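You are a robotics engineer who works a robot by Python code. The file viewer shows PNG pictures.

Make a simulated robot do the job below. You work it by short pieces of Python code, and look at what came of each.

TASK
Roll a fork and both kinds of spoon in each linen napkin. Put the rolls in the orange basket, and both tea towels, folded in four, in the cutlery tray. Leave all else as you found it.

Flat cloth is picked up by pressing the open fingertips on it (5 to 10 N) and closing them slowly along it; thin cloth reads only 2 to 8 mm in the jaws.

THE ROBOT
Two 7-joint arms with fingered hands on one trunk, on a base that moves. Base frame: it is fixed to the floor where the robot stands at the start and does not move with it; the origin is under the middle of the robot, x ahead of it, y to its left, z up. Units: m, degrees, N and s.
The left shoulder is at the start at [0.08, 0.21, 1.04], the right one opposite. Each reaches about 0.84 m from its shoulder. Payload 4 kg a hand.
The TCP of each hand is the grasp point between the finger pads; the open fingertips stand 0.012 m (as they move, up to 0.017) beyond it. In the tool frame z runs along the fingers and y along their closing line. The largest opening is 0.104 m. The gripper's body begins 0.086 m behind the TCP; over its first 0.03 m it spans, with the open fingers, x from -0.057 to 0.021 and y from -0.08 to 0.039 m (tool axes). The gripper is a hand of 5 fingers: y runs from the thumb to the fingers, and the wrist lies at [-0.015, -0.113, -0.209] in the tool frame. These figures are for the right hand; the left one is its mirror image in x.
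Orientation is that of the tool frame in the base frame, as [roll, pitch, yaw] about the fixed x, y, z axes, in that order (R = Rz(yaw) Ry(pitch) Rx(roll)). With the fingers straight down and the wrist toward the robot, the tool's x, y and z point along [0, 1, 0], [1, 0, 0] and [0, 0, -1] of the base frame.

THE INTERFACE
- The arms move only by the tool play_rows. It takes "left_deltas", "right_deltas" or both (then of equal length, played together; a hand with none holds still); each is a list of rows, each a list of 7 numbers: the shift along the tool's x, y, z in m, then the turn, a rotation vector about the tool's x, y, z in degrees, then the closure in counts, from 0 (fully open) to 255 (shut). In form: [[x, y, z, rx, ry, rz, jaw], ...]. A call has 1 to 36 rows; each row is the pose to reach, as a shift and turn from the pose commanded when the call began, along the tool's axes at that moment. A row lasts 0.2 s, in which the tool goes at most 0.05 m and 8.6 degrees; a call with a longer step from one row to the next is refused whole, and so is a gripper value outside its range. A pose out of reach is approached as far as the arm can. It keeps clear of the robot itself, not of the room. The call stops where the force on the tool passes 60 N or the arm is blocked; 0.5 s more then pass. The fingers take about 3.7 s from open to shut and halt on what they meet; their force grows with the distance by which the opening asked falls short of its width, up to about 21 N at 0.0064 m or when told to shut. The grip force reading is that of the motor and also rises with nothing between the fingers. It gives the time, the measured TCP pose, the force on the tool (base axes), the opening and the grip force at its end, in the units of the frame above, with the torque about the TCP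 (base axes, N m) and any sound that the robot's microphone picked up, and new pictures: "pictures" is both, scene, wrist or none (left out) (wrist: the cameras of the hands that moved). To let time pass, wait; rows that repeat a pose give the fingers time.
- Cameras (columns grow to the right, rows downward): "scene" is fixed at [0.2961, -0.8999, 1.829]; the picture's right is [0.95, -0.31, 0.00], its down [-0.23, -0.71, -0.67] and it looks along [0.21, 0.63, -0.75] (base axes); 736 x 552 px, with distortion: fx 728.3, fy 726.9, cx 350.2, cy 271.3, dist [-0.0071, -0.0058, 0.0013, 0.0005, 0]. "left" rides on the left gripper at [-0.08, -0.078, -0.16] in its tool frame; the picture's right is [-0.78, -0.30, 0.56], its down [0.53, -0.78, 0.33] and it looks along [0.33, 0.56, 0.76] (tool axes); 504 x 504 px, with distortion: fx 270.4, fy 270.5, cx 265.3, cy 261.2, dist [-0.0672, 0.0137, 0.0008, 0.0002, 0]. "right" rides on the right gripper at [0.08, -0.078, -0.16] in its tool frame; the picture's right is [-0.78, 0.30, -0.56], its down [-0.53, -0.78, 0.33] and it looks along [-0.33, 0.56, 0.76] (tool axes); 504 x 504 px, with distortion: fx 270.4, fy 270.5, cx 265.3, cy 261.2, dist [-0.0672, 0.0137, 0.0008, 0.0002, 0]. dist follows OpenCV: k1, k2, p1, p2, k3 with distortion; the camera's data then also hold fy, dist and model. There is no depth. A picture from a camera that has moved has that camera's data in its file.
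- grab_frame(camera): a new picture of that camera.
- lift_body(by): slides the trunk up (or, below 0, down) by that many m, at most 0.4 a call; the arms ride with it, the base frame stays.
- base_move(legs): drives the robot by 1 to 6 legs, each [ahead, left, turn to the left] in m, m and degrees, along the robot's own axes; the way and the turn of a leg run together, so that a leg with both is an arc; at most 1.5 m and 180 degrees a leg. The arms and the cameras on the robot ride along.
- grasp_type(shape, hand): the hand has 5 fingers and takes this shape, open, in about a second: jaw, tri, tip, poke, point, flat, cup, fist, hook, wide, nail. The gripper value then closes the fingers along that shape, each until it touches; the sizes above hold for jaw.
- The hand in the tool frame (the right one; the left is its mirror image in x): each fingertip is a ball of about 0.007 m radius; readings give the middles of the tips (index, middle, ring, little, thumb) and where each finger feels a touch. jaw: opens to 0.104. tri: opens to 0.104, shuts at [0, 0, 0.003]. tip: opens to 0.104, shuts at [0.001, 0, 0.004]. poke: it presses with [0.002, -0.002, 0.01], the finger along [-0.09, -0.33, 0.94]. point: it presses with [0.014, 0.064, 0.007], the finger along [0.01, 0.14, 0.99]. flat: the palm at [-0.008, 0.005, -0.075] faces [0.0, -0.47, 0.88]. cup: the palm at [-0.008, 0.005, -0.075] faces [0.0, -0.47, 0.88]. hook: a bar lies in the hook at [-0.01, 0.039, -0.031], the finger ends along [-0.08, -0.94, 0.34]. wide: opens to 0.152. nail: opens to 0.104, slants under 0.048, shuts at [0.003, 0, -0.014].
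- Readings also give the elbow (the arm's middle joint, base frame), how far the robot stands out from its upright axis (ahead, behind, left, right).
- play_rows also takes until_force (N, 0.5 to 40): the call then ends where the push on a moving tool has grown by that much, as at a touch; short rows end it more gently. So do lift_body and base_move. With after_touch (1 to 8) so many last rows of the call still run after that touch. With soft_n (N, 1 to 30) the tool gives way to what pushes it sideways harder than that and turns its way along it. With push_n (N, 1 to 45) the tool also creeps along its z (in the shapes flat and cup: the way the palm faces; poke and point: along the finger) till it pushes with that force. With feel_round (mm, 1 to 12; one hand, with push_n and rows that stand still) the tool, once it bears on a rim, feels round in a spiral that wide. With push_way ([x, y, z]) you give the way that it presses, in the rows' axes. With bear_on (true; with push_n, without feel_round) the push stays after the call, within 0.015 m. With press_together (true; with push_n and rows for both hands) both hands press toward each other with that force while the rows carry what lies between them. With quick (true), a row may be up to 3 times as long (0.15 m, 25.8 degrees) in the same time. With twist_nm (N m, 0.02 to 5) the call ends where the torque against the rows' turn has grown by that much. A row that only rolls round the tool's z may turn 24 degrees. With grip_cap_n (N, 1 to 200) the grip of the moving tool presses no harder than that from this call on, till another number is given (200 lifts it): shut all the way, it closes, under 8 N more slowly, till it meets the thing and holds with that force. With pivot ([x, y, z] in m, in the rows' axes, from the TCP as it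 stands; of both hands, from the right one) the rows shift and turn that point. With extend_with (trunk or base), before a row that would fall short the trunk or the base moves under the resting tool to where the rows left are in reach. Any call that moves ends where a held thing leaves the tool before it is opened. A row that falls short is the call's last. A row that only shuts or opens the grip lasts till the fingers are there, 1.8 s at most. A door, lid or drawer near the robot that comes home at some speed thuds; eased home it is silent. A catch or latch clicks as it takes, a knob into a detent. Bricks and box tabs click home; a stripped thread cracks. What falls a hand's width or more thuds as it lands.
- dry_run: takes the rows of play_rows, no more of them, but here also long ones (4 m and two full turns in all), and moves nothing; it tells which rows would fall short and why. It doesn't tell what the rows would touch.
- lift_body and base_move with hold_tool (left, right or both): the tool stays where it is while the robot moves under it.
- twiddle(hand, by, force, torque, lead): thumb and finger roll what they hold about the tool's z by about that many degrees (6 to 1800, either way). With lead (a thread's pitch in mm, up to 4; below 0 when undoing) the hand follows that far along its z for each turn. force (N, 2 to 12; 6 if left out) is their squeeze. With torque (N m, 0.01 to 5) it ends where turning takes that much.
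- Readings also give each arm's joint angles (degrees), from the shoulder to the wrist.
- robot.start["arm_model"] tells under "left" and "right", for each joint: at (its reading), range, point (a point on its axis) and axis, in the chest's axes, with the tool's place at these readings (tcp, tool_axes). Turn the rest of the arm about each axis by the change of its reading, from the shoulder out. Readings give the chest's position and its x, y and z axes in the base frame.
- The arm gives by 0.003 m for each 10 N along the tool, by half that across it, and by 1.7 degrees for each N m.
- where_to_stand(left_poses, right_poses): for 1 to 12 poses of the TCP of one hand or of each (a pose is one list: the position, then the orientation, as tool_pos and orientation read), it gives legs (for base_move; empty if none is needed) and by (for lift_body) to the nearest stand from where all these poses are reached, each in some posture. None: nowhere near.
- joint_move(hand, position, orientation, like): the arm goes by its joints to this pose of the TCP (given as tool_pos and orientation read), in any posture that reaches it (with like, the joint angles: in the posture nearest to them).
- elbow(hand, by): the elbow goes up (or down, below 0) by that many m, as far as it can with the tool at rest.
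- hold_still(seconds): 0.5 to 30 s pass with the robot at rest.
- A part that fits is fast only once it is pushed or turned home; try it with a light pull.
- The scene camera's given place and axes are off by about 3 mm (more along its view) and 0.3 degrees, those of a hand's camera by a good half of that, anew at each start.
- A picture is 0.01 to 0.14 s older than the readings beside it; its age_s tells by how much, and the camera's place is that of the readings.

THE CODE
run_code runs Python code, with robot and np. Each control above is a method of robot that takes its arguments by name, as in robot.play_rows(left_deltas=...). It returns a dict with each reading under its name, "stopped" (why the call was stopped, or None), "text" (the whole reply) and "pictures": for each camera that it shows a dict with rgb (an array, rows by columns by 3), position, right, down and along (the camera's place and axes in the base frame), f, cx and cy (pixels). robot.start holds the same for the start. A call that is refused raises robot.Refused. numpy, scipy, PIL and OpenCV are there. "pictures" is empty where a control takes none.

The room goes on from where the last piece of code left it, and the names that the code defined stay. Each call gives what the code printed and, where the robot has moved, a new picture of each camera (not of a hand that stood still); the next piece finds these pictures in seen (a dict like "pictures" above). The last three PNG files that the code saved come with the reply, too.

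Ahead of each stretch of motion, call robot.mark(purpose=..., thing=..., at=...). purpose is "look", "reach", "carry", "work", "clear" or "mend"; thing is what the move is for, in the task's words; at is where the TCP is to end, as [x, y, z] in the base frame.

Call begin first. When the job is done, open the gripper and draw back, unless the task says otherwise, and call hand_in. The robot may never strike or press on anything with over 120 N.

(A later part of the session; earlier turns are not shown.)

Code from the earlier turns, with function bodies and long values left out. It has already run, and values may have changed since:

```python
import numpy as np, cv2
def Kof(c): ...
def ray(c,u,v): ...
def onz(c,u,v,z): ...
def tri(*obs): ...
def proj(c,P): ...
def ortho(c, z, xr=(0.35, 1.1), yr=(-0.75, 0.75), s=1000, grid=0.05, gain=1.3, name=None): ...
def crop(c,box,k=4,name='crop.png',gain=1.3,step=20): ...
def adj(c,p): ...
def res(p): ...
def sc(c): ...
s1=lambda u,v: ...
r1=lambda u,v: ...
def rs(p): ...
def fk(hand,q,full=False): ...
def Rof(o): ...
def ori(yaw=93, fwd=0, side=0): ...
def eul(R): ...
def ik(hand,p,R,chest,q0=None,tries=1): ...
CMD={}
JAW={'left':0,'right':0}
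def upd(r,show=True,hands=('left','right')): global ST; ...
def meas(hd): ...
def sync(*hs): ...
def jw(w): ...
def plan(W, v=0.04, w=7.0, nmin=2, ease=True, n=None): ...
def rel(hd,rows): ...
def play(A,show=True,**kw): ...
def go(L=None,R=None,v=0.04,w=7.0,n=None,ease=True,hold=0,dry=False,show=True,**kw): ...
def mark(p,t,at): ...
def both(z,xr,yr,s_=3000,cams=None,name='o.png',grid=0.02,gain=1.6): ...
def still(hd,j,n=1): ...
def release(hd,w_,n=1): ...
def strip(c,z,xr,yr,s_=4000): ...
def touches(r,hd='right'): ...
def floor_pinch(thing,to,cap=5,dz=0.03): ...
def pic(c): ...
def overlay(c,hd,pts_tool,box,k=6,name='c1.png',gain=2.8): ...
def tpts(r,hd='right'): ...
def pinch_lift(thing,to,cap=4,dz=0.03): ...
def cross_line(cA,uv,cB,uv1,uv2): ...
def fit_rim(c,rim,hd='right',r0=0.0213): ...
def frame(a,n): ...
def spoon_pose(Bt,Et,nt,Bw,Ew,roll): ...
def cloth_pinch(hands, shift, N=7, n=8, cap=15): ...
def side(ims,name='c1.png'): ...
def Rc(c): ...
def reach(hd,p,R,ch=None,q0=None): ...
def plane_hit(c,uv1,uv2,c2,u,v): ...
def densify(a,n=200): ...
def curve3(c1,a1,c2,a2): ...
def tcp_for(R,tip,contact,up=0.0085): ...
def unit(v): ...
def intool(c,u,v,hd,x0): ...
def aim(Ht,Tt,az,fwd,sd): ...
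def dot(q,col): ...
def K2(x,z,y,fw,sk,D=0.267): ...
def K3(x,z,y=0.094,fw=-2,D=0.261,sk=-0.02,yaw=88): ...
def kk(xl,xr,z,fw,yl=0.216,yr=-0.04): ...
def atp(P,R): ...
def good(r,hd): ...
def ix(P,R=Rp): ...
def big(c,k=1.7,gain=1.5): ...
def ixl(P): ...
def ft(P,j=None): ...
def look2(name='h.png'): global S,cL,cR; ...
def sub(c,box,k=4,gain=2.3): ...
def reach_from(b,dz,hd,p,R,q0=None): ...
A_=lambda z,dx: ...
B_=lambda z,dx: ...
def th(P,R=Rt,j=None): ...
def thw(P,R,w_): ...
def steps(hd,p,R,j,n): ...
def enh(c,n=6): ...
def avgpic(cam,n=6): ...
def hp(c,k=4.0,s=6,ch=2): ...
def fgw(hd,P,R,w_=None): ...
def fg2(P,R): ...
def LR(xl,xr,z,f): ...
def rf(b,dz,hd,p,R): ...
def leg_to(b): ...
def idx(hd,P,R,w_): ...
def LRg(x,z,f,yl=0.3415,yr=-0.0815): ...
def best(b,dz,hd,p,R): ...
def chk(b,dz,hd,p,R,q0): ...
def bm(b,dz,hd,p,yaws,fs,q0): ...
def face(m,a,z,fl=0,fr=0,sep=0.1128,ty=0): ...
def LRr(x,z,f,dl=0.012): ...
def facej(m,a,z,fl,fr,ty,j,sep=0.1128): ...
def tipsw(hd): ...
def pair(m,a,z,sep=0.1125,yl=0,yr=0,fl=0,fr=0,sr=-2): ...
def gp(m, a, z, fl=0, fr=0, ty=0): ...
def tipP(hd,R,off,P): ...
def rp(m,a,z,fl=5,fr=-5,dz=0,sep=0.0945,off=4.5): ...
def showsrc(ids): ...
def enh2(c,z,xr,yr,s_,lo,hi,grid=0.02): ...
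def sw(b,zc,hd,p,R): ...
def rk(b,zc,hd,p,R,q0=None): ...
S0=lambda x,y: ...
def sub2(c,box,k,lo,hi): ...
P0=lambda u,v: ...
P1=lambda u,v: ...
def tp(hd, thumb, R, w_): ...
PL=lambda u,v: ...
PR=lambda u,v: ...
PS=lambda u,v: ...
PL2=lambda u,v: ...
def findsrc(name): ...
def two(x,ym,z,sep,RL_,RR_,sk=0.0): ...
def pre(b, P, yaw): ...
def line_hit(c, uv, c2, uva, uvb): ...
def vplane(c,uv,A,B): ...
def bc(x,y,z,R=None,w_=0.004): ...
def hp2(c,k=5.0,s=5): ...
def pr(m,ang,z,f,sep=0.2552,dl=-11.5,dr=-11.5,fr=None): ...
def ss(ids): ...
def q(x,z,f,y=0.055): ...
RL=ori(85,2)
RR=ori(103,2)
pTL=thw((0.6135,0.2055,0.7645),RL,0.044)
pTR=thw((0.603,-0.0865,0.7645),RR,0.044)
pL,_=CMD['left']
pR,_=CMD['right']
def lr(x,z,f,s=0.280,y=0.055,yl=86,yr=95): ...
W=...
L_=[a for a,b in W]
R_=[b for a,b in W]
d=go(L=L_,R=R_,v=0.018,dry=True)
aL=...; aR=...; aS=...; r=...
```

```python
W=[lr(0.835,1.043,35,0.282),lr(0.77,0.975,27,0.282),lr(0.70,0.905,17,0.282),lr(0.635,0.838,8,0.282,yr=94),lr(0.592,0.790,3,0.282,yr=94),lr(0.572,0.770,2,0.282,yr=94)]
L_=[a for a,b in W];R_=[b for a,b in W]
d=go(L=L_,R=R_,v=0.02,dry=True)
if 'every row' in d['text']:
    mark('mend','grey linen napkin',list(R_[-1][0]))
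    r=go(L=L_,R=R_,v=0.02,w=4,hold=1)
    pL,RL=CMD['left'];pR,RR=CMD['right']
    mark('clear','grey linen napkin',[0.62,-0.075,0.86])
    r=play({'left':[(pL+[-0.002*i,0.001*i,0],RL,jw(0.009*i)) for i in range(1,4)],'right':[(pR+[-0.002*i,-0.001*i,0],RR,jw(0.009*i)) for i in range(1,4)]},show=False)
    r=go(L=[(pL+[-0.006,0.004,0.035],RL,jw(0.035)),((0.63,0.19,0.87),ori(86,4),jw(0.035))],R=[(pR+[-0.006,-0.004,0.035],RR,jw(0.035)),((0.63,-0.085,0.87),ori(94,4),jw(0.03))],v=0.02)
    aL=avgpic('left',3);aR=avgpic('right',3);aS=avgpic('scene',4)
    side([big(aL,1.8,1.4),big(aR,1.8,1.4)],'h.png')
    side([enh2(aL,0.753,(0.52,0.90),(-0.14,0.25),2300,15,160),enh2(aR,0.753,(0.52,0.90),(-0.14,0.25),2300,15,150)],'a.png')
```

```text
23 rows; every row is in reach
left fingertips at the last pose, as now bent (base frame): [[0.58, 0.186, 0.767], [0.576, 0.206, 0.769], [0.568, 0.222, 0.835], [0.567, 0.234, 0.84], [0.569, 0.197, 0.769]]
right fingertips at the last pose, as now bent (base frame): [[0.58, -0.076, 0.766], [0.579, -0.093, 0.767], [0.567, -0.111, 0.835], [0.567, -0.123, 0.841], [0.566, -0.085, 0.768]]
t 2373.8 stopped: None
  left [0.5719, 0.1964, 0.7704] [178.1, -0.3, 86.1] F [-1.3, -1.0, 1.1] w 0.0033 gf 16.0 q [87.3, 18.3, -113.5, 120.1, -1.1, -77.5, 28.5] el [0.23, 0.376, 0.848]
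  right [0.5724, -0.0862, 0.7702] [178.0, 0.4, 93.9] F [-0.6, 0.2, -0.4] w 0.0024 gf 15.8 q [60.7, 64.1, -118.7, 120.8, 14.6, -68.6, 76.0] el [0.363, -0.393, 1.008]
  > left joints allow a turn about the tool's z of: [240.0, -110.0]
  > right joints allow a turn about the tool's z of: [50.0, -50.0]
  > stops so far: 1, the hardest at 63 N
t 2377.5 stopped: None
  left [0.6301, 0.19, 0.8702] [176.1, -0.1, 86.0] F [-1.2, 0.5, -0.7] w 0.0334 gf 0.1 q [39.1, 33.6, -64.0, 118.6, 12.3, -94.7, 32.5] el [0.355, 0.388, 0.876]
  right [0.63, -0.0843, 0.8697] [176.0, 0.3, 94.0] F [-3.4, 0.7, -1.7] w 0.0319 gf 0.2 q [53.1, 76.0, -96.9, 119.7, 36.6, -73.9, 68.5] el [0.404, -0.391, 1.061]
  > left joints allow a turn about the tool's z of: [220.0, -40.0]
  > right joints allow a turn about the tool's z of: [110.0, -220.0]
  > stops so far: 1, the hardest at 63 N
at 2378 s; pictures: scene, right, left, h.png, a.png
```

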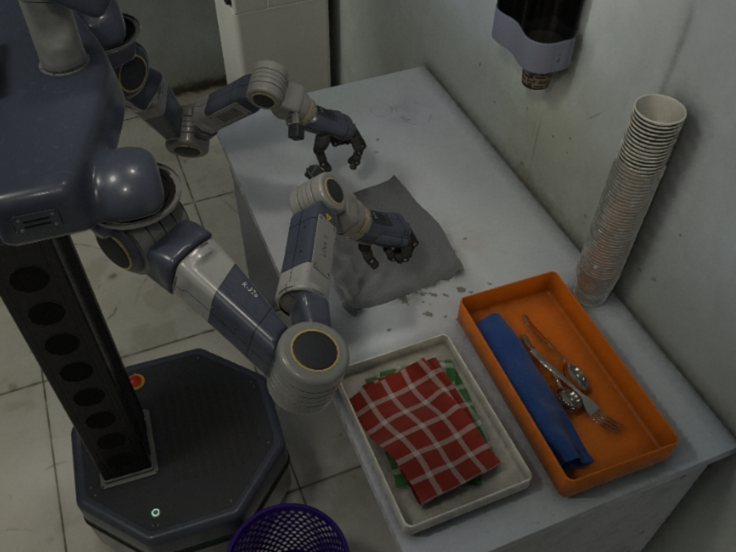

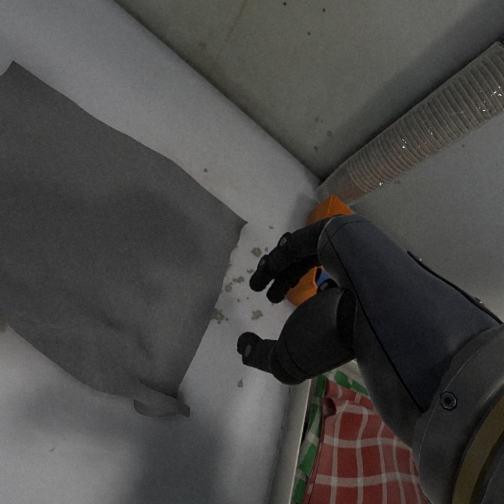

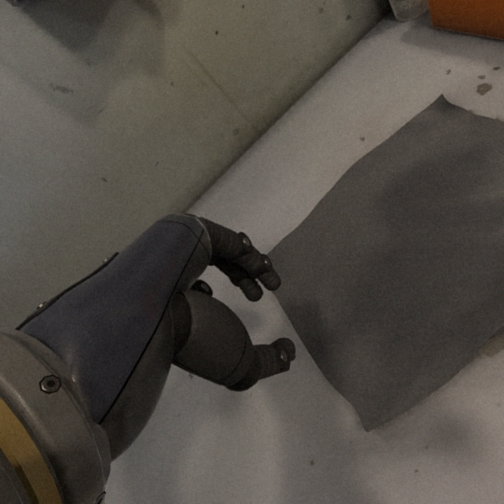

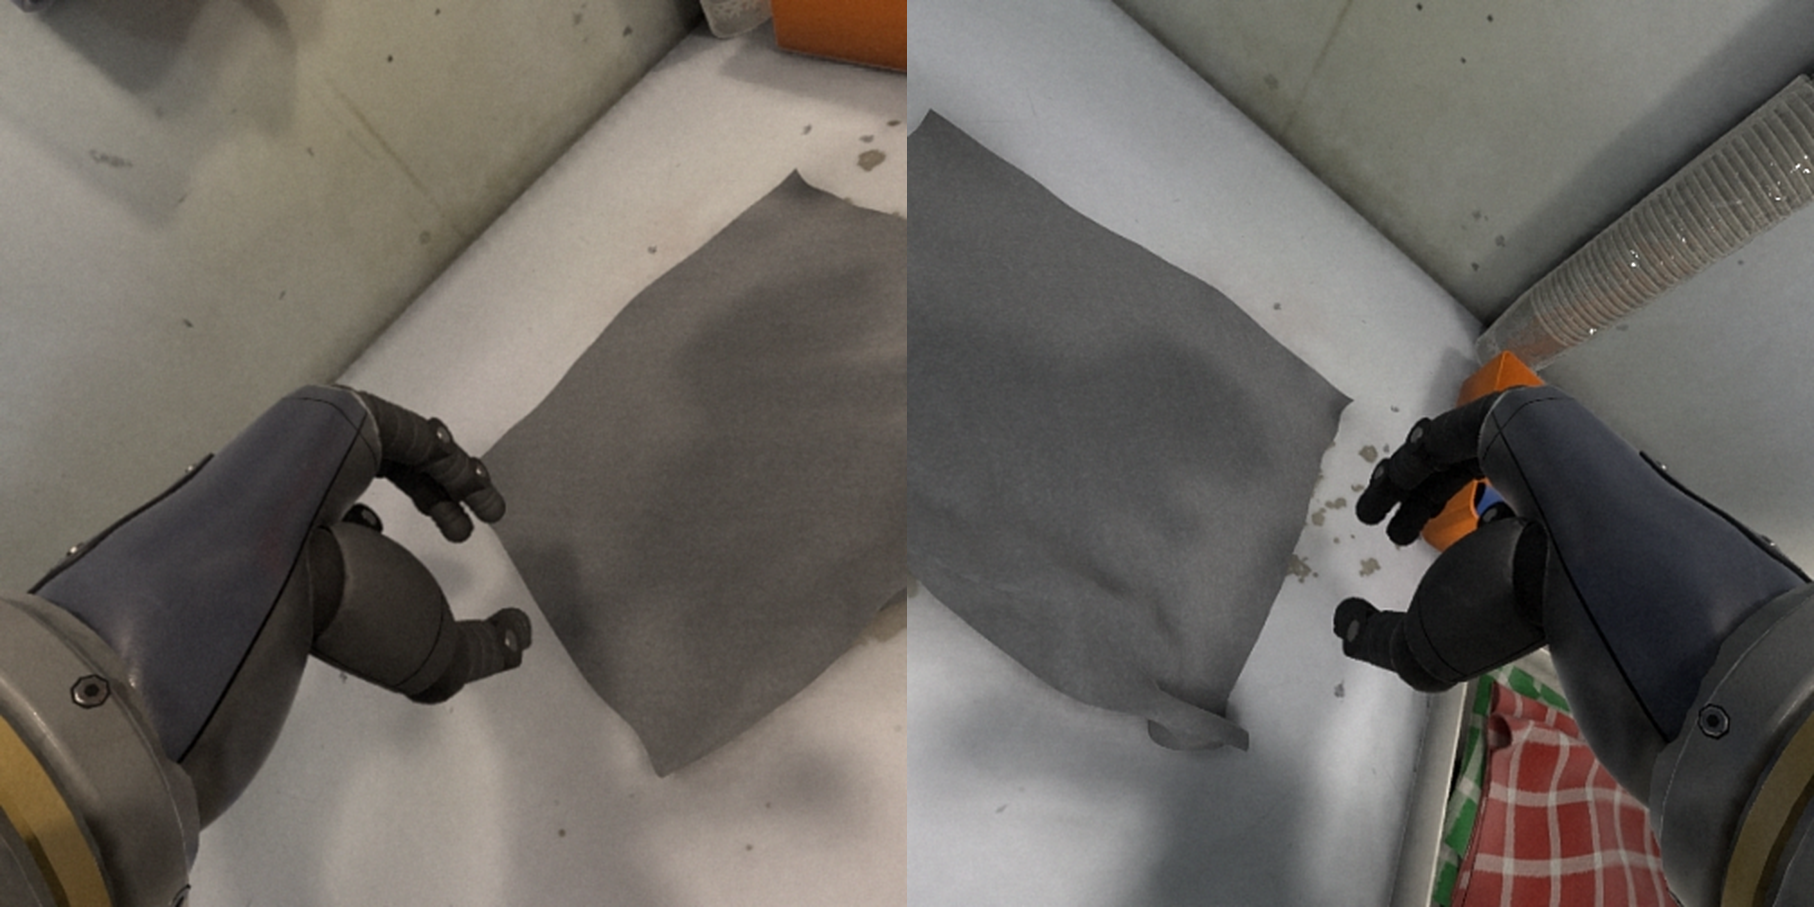

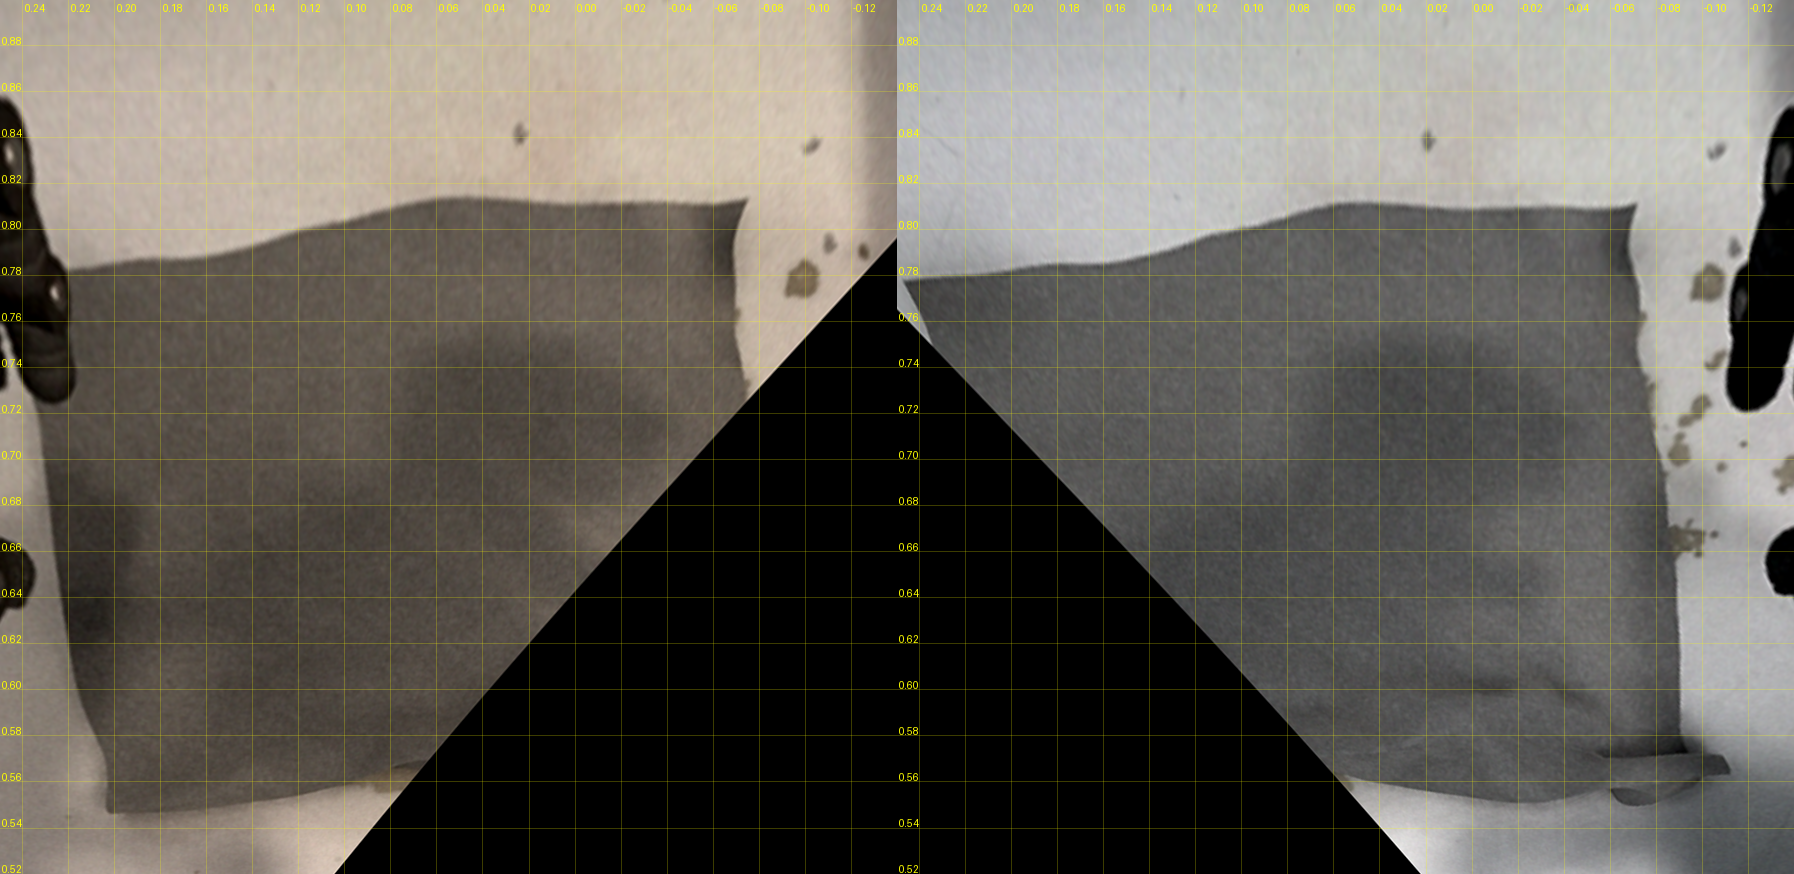

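```python
RL=ori(90,0.5);RR=ori(92,0.5)
pL=np.array([0.7735,0.215,0.766])-RL.apply([0,0.0295,0]);pR=np.array([0.8015,-0.038,0.766])-RR.apply([0,0.0295,0])
mark('mend','grey linen napkin',pR.tolist())
r=go(L=[(pL+[-0.02,0,0.045],RL,jw(0.045)),(pL+[-0.002,0,0.015],RL,jw(0.045)),(pL,RL,jw(0.045))],R=[(pR+[-0.02,-0.003,0.045],RR,jw(0.045)),(pR+[-0.002,0,0.015],RR,jw(0.045)),(pR,RR,jw(0.045))],v=0.02,show=False)
r=cloth_pinch(['left','right'],{'left':RL.apply([0,-0.0225,0]),'right':RR.apply([0,-0.0225,0])},N=10,n=11,cap=16)
print(good(r,'left'),good(r,'right'));sync()
def lr2(x,z,f,y=0.07,s=0.2555,dx=0.0,yl=87,yr=94):return ((x-dx,y+s/2,z),ori(yl,f),255),((x+dx,y-s/2,z),ori(yr,f),255)
W=[lr2(0.733,0.80,3,0.087,0.254,0.013,90,92),lr2(0.715,0.90,12,0.08,0.255,0.007),lr2(0.695,1.0,24,0.072),lr2(0.68,1.06,32,0.068)]
L_=[a for a,b in W];R_=[b for a,b in W]
d=go(L=L_,R=R_,v=0.02,dry=True)
if 'every row' in d['text'] and r['left_gripper_width' if 'left_gripper_width' in r else [k for k in r if k.startswith('left') and 'open' in k][0]]>0.003:
    r=go(L=L_,R=R_,v=0.02,w=4,hold=3)
    print(good(r,'left'),good(r,'right'))
    for x,z,f in [(0.635,1.025,30),(0.65,1.025,30),(0.62,1.025,35)]:
        a,b=lr2(x,z,f);d=go(L=[a],R=[b],dry=True)
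aL=avgpic('left',2);aR=avgpic('right',2);aS=avgpic('scene',3)
side([big(aL,1.8,1.4),big(aR,1.8,1.4)],'h.png')
side([sub2(aS,(300,40,520,330),4,15,170)],'a.png')
```

```text
t 2381.7 stopped: None
  left [0.7442, 0.2156, 0.7625] [179.4, 0.0, 90.0] F [-0.4, -0.5, 9.3] w 0.0455 gf 0.0 q [32.3, 37.6, -59.8, 84.1, 14.1, -70.0, 30.6] el [0.382, 0.382, 0.887]
  right [0.7727, -0.0388, 0.7624] [179.4, 0.0, 92.1] F [-1.8, -1.5, 11.7] w 0.0444 gf 0.0 q [28.4, 68.0, -95.9, 75.0, 37.1, -56.5, 60.6] el [0.48, -0.296, 1.021]
  > left_mean force: [0.02, -0.78, 5.76]
  > right_mean force: [-2.09, -0.93, 7.86]
  > right_touch: [-, -, -, -, [0.0029, -0.034, 0.0115]]
  > left joints allow a turn about the tool's z of: [120.0, -120.0]
  > right joints allow a turn about the tool's z of: [100.0, -100.0]
  > stops so far: 1, the hardest at 63 N
t 2385.0 stopped: None
  left [0.7234, 0.2155, 0.761] [178.6, 0.1, 90.0] F [0.0, -0.8, 10.4] w 0.0086 gf 16.5 q [35.7, 33.1, -61.2, 89.4, 11.1, -70.9, 30.0] el [0.359, 0.379, 0.875]
  right [0.7522, -0.0395, 0.7596] [178.6, -0.1, 92.0] F [0.7, -0.3, 10.2] w 0.0079 gf 15.7 q [31.4, 66.2, -97.1, 80.6, 32.8, -58.2, 63.8] el [0.469, -0.306, 1.012]
  > left_mean force: [0.03, -1.48, 10.67]
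  > right_mean force: [0.66, -0.42, 10.14]
  > left joints allow a turn about the tool's z of: [140.0, -140.0]
  > right joints allow a turn about the tool's z of: [110.0, -120.0]
  > stops so far: 1, the hardest at 63 N
left [[-0.0074, 0.0098, 0.0034], [0.0084, 0.0091, 0.0031], [0.0248, -0.0049, -0.0654], [0.0369, -0.0053, -0.0709], [-0.0018, -0.0051, 0.0008]]
right [[0.0082, 0.0069, 0.0023], [-0.0084, 0.0068, 0.0005], [-0.0249, -0.0051, -0.0656], [-0.0376, -0.0053, -0.0701], [0.0018, -0.0004, -0.0006]]
(0.0161, 0.0161) (0.0101, 0.0101)
18 rows; every row is in reach
left fingertips at the last pose, as now bent (base frame): [[0.692, 0.186, 1.056], [0.692, 0.203, 1.056], [0.646, 0.222, 1.107], [0.644, 0.234, 1.112], [0.679, 0.194, 1.05]]
right fingertips at the last pose, as now bent (base frame): [[0.688, -0.05, 1.057], [0.687, -0.067, 1.057], [0.645, -0.086, 1.108], [0.643, -0.098, 1.112], [0.68, -0.057, 1.056]]
Traceback (most recent call last):
  File "code840", line 11, in <module>
    if 'every row' in d['text'] and r['left_gripper_width' if 'left_gripper_width' in r else [k for k in r if k.startswith('left') and 'open' in k][0]]>0.003:
                                                                                             ~~~~~~~~~~~~~~~~~~~~~~~~~~~~~~~~~~~~~~~~~~~~~~~~~~~~~~^^^
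IndexError: list index out of range
at 2385 s; pictures: scene, right, left
```

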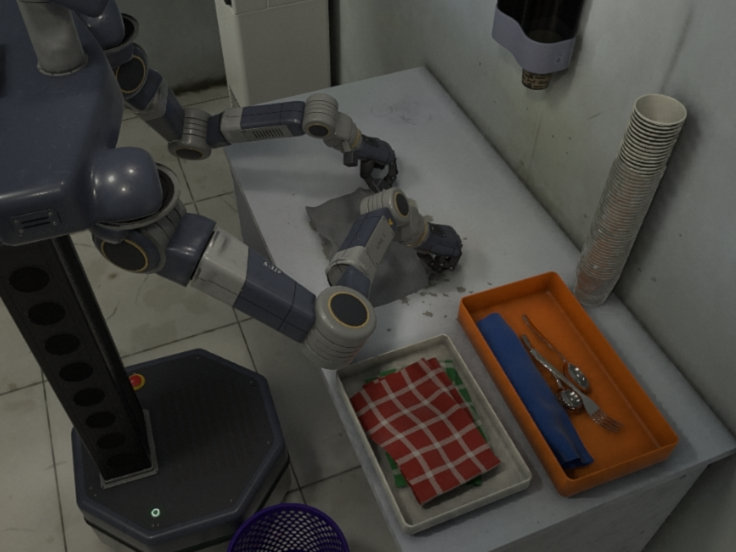

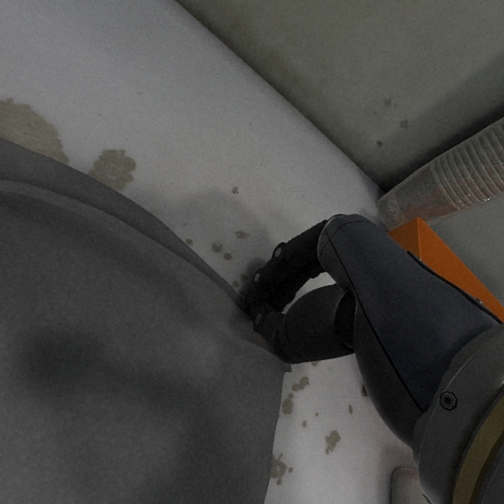

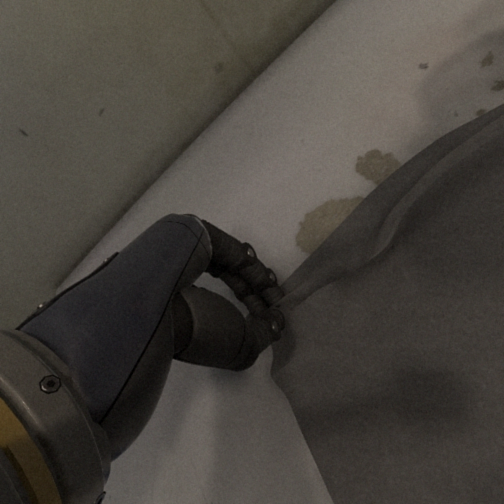

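```python
import inspect
for nm in ['go','lr2','lr','cloth_pinch','good','thw','fg2','bc','pr','atp','touches','release','ori','jw','mark','enh2','sub2','side','onz','proj','tri','still','play']:
    try:
        print(findsrc(nm) if False else '', end='')
    except Exception as e: pass
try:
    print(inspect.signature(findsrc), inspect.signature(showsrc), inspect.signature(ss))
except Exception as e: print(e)
print(L_); print(R_)
print(CMD, JAW)
try:
    ss([832,833,834,835,836,837,838,839,840])
except Exception as e: print('E',e)
```

```text
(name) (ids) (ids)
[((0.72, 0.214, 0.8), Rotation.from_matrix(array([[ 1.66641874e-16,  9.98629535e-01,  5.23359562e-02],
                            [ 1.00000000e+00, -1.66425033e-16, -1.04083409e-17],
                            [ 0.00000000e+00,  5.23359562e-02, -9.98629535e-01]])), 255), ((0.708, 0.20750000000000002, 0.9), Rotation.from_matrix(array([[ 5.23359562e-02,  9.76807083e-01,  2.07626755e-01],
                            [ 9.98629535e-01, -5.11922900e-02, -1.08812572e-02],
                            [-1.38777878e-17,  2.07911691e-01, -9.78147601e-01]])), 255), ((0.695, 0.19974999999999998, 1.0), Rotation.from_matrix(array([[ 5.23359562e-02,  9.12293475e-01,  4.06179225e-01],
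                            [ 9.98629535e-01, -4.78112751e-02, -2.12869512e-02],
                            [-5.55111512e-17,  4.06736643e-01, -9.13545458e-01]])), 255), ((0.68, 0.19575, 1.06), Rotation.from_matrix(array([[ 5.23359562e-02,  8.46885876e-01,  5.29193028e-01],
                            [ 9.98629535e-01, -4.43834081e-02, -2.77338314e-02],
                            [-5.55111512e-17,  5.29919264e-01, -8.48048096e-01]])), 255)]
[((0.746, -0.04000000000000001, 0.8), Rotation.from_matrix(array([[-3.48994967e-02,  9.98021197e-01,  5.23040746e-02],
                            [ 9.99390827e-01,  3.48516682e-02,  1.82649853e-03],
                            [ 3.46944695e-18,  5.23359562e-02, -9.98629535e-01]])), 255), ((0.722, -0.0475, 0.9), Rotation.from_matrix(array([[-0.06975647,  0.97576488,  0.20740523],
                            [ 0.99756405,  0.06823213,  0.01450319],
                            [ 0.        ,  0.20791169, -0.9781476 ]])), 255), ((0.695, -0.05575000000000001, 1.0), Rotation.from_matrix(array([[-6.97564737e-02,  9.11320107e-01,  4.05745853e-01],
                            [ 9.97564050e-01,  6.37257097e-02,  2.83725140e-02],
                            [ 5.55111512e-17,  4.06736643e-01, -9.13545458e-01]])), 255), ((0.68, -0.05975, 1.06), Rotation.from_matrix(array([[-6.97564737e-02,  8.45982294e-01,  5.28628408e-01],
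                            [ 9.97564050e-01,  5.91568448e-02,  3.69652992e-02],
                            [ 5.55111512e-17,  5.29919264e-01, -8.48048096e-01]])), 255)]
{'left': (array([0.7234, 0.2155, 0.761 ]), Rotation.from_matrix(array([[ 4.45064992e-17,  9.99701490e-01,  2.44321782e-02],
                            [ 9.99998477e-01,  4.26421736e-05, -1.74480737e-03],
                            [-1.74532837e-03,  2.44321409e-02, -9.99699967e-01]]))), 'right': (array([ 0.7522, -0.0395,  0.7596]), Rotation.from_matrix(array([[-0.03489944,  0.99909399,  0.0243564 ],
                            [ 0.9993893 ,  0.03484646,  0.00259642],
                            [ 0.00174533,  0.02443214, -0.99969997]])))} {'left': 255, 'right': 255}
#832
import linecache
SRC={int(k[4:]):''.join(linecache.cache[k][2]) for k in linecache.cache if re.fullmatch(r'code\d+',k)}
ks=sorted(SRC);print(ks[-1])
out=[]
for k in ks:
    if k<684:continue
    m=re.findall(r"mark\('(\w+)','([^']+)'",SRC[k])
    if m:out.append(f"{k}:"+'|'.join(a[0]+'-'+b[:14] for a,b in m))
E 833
at 2385 s; pictures: none, as the robot has not moved
```

```python
import linecache,re
SRC={int(k[4:]):''.join(linecache.cache[k][2]) for k in linecache.cache if re.fullmatch(r'code\d+',k)}
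def fdef(nm):
    for k in sorted(SRC,reverse=True):
        m=re.search(r'^(def '+nm+r'\(.*?\n(?:[ \t]+.*\n?)*)',SRC[k]+'\n',re.M)
        if m: return f'#{k}\n'+m.group(1)
        m=re.search(r'^('+nm+r'\s*=\s*lambda.*)',SRC[k],re.M)
        if m: return f'#{k}\n'+m.group(1)
    return nm+' ??'
for nm in ['go','lr2','cloth_pinch','good','thw','fg2','bc','pr','atp','touches','release','ori','jw','mark','enh2','sub2','side','onz','proj','tri','still','avgpic','big']:
    print(fdef(nm))
```

```text
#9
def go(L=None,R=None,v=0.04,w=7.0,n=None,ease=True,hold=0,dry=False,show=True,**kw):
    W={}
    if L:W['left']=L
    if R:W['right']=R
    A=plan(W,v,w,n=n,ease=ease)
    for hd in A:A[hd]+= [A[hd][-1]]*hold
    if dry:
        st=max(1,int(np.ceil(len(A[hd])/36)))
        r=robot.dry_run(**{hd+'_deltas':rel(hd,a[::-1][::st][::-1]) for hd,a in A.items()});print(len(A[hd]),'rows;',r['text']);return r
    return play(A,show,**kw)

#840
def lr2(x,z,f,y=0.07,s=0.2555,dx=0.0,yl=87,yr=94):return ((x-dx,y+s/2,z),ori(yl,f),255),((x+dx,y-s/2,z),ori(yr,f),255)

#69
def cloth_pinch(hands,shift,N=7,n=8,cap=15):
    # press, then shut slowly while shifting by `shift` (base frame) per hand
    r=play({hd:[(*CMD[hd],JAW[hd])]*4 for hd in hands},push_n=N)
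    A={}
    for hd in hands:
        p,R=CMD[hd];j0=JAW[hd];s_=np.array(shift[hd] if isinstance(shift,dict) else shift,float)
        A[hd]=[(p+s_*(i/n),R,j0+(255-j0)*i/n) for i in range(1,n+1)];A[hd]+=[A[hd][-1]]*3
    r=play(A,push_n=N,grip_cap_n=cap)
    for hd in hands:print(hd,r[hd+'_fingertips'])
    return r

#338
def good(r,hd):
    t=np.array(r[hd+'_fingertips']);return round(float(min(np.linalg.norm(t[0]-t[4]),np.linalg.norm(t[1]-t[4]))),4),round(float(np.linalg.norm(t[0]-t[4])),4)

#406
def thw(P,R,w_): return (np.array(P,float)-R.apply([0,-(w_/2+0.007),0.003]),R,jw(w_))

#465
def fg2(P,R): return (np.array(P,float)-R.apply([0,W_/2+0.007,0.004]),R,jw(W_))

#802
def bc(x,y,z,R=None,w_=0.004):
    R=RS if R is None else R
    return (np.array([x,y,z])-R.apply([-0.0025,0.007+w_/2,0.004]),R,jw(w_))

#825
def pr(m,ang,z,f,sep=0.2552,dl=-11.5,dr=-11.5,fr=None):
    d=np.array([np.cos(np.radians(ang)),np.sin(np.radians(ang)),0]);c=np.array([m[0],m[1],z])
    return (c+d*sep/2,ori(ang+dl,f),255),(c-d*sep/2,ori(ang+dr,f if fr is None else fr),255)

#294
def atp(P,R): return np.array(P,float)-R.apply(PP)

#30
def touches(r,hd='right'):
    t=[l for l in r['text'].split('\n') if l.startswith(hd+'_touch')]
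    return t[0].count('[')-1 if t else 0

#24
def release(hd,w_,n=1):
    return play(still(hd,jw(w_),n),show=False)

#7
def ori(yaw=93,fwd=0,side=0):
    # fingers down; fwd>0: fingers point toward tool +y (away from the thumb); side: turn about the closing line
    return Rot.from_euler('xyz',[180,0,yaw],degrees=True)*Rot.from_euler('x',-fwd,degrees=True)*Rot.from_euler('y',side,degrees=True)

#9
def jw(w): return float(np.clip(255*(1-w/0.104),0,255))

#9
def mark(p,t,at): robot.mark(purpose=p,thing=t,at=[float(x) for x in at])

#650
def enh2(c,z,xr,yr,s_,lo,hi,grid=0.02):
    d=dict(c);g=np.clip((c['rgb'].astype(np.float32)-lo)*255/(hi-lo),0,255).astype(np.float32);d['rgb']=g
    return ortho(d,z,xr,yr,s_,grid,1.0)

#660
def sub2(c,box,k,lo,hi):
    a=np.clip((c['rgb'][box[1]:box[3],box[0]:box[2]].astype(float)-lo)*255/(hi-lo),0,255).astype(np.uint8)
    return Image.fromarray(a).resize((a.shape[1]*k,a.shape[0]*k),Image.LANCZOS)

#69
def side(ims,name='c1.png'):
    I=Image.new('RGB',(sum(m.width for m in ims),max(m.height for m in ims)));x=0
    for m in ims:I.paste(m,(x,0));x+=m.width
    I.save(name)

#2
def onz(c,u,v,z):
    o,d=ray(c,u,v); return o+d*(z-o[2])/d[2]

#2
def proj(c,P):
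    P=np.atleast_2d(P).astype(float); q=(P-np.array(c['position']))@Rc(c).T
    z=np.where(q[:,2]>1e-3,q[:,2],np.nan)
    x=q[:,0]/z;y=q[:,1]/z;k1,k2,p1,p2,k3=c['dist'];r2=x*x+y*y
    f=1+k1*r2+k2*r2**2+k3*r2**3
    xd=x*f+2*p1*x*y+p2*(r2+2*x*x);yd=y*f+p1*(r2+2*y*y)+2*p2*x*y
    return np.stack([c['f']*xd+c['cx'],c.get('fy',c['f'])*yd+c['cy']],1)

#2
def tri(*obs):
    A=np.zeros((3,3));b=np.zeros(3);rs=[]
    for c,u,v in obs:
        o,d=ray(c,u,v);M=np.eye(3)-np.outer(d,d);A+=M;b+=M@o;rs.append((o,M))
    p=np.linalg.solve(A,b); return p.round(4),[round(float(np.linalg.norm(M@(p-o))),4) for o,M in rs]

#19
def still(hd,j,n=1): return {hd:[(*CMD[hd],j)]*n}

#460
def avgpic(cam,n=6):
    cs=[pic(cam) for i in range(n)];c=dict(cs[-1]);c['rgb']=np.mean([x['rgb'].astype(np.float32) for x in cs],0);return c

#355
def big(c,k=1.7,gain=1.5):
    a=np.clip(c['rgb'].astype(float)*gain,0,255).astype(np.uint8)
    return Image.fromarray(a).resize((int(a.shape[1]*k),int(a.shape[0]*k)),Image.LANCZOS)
at 2385 s; pictures: none, as the robot has not moved
```

```python
mark('mend','grey linen napkin',[0.68,0.07,1.06])
r=go(L=L_[:2],R=R_[:2],v=0.02,show=False)
print(r['stopped'],good(r,'left'),good(r,'right'),r['left_opening'] if 'left_opening' in r else '',touches(r,'left'),touches(r,'right'))
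cs=avgpic('scene',3)
ok=min(good(r,'left')[0],good(r,'right')[0])>0.0125
print(ok)
side([sub2(cs,(250,60,620,420),2,10,200),big(avgpic('right',2),1.4,1.6)],'a.png')
```

```text
stopped in row 3 (right hand): the held thing left the tool; the commanded pose is now the measured one (0.0161, 0.0161) (0.0125, 0.0146)  0 0
False
at 2386 s; pictures: scene, right, left, a.png
```

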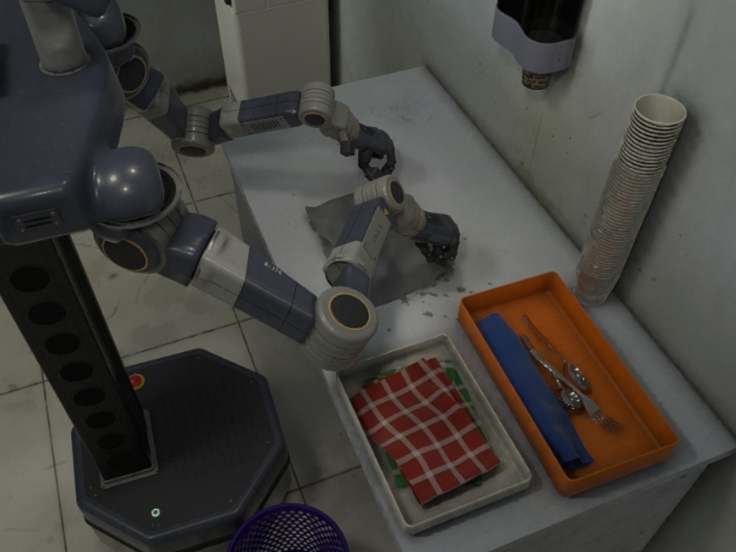

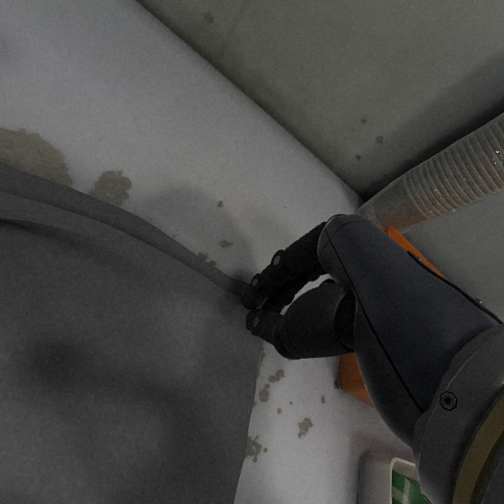

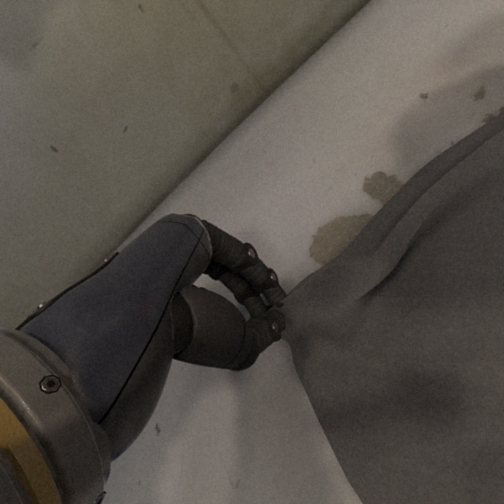

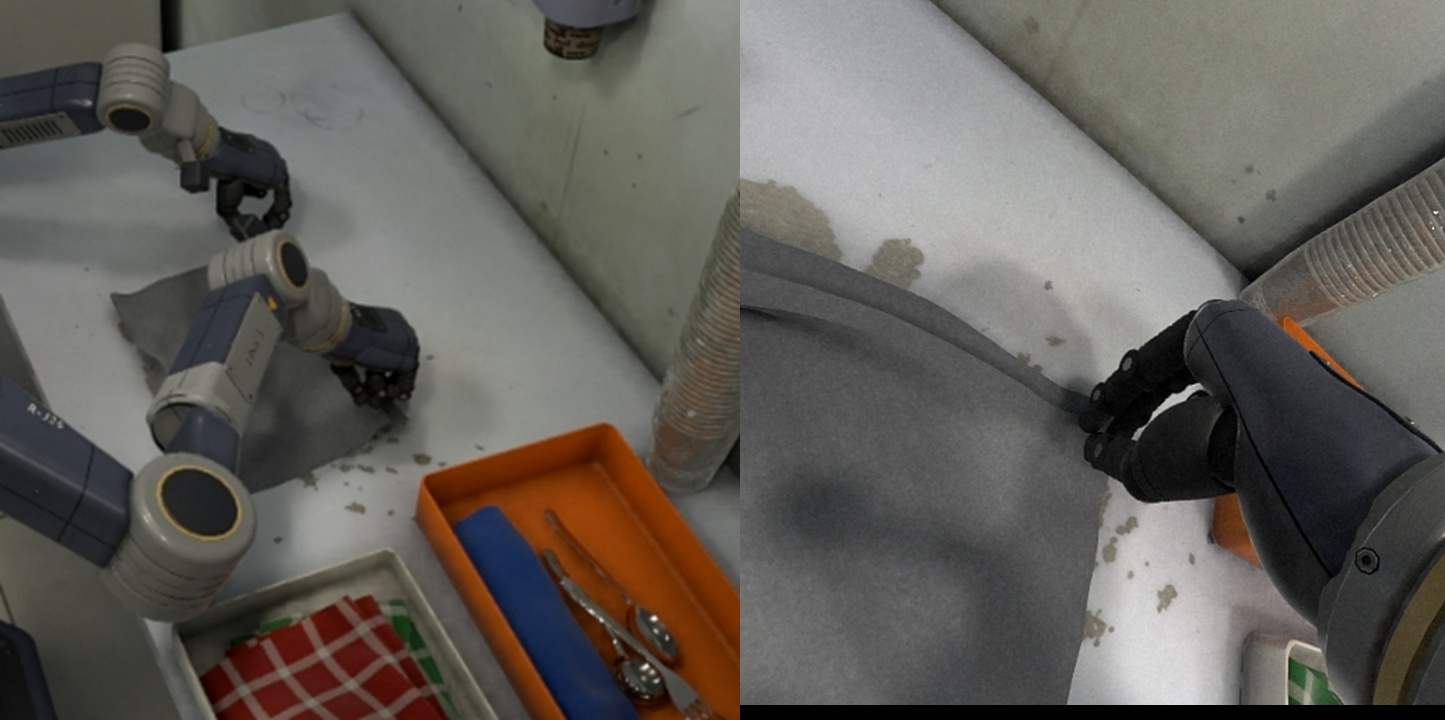

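```python
sync()
print(CMD['left'][0],CMD['right'][0])
p,R=CMD['right']
mark('mend','grey linen napkin',p+[-0.01,0.0,0.02])
r=go(R=[(p+[-0.01,0.0,0.025],ori(92,1),jw(0.046))],v=0.02,hold=3,show=False)
cr=avgpic('right',4);cl=avgpic('left',3)
print(tipsw('right'))
side([enh2(cr,0.752,(0.55,0.87),(-0.14,0.16),2500,15,170),big(cr,1.6,1.5)],'a.png')
```

```text
[0.7192 0.2141 0.7912] [ 0.7451 -0.0406  0.7916]
[[0.7651, -0.0299, 0.8147], [0.7657, -0.0477, 0.8134], [0.7037, -0.0415, 0.8128]]
at 2388 s; pictures: scene, right, a.png
```

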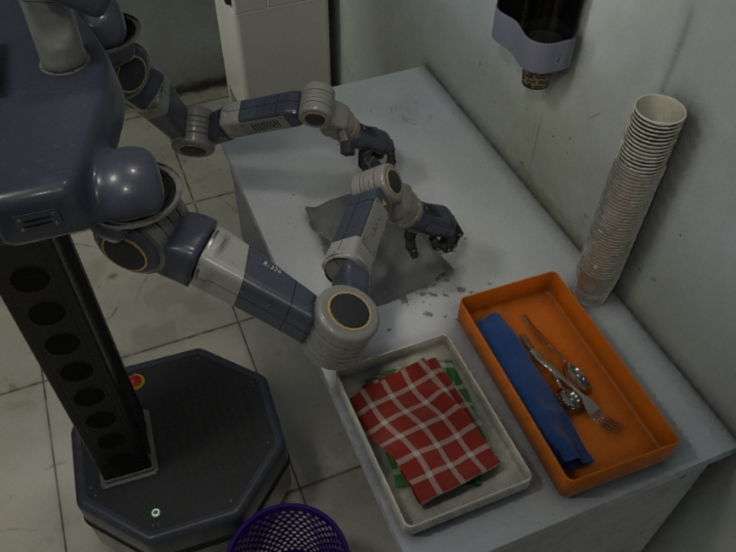

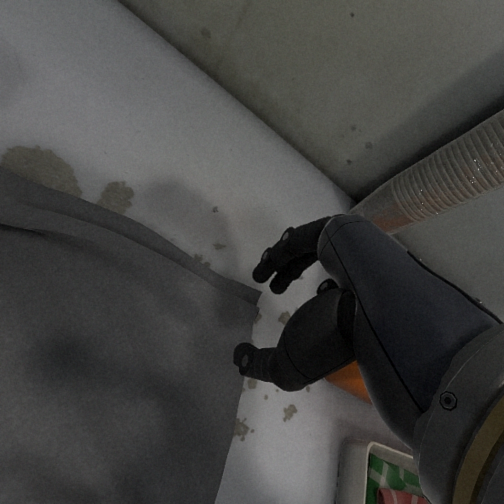

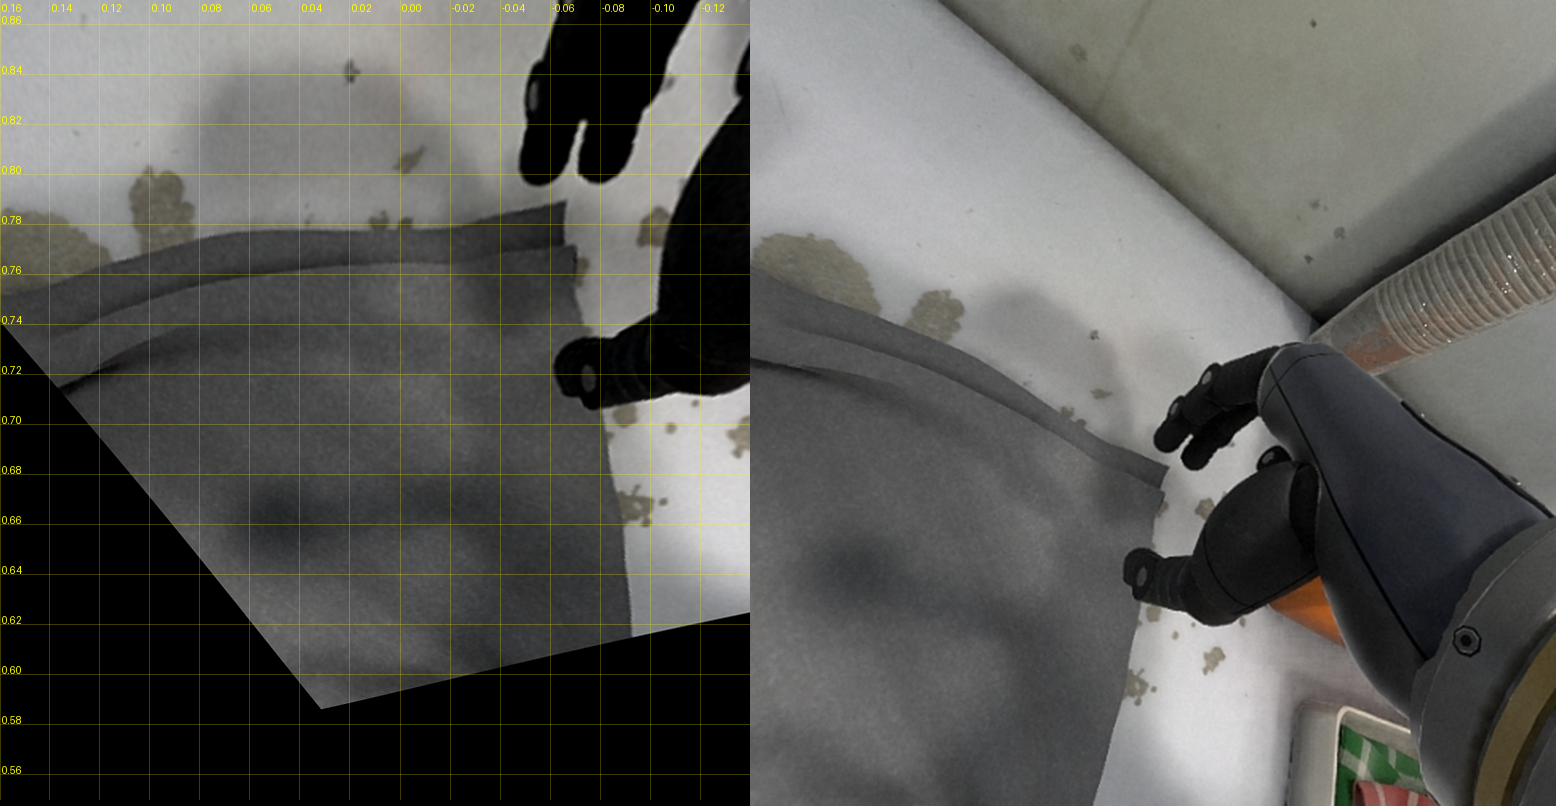

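```python
RR=ori(93,0.5)
pR=np.array([0.774,-0.030,0.766])-RR.apply([0,0.0295,0])
mark('mend','grey linen napkin',pR.tolist())
r=go(R=[(pR+[0,0,0.015],RR,jw(0.045)),(pR,RR,jw(0.045))],v=0.02,show=False)
r=cloth_pinch(['right'],{'right':RR.apply([0,-0.008,0])},N=9,n=11,cap=16)
print(good(r,'right'));sync('right')
g_=good(r,'right')
if g_[0]>0.0135:
    p,R=CMD['right']
    r=go(R=[(p+[0,0,0.012],R,255),((0.732,-0.032,0.795),ori(93,3),255)],v=0.01,show=False)
    print(r['stopped'],good(r,'right'))
cr=avgpic('right',3)
side([big(cr,1.6,1.5)],'a.png')
```

```text
t 2391.3 stopped: None
  right [0.7444, -0.0313, 0.7625] [179.6, -0.1, 92.9] F [-2.4, 0.5, 11.5] w 0.0453 gf 0.0 q [31.1, 65.4, -95.6, 81.8, 33.3, -60.2, 62.2] el [0.468, -0.304, 1.008]
  > left_mean force: [-0.99, 0.31, 0.56]
  > right_mean force: [-2.34, 0.77, 7.07]
  > right_touch: [-, -, -, -, [0.0023, -0.0353, 0.012]]
  > right joints allow a turn about the tool's z of: [110.0, -120.0]
  > stops so far: 1, the hardest at 63 N
t 2396.5 stopped: None
  right [0.7384, -0.0317, 0.7608] [178.7, -0.1, 92.9] F [0.3, 1.2, 9.2] w 0.0095 gf 16.4 q [32.3, 64.3, -96.2, 83.8, 30.7, -60.5, 63.6] el [0.463, -0.307, 1.003]
  > left_mean force: [-1.3, 0.69, 1.24]
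  > right_mean force: [0.34, 0.96, 9.45]
  > right joints allow a turn about the tool's z of: [120.0, -120.0]
  > stops so far: 1, the hardest at 63 N
right [[0.0081, 0.0091, 0.0042], [-0.0081, 0.0112, 0.0031], [-0.0249, -0.0043, -0.0641], [-0.0377, -0.0049, -0.0697], [0.0006, -0.0043, -0.0003]]
(0.016, 0.016)
None (0.0165, 0.017)
at 2398 s; pictures: scene, right, a.png
```

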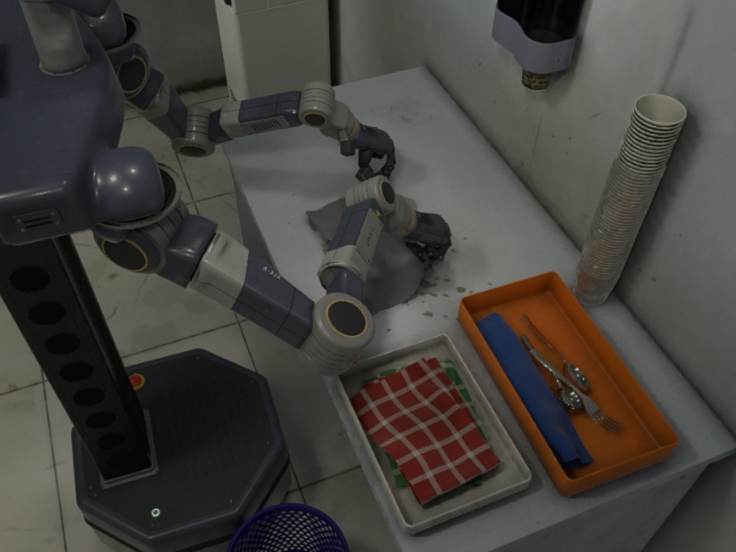

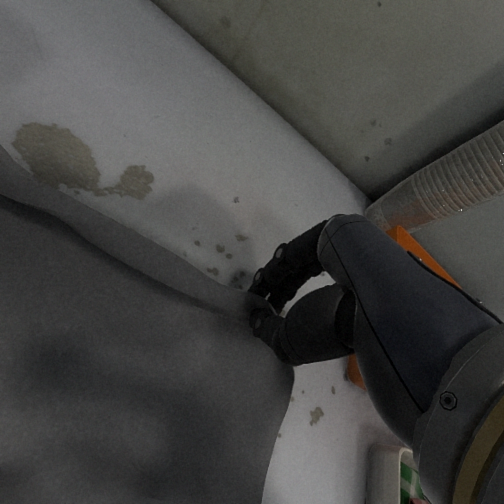

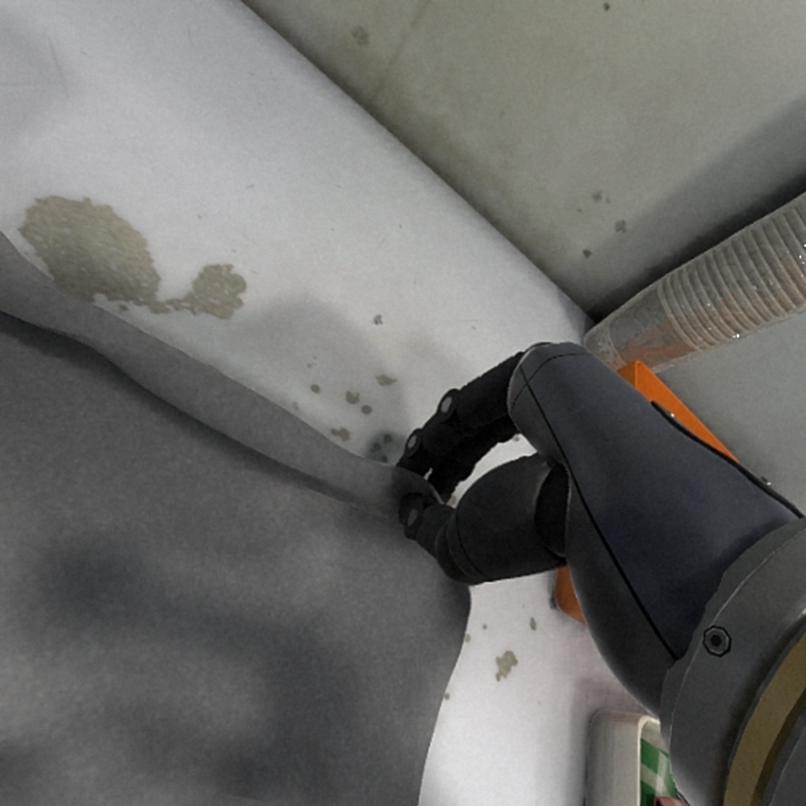

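```python
sync()
S_=0.247
W=[lr2(0.715,0.90,12,0.083,S_,0.004),lr2(0.695,1.0,24,0.075,S_),lr2(0.68,1.065,32,0.07,S_)]
L_=[a for a,b in W];R_=[b for a,b in W]
d=go(L=L_,R=R_,v=0.02,dry=True)
if 'every row is in reach' in d['text']:
    mark('mend','grey linen napkin',R_[-1][0])
    r=go(L=L_,R=R_,v=0.02,hold=3,show=False)
    print(r['stopped'],good(r,'left'),good(r,'right'))
    cs=avgpic('scene',3)
    side([sub2(cs,(230,0,560,330),3,10,200),big(avgpic('right',2),1.2,1.6)],'a.png')
```

```text
17 rows; every row is in reach
left fingertips at the last pose, as now bent (base frame): [[0.688, 0.185, 1.066], [0.688, 0.202, 1.066], [0.642, 0.22, 1.117], [0.64, 0.233, 1.122], [0.676, 0.192, 1.061]]
right fingertips at the last pose, as now bent (base frame): [[0.688, -0.045, 1.067], [0.69, -0.062, 1.068], [0.643, -0.082, 1.118], [0.64, -0.094, 1.122], [0.676, -0.055, 1.062]]
None (0.0147, 0.0147) (0.0162, 0.017)
at 2403 s; pictures: scene, right, left, a.png
```

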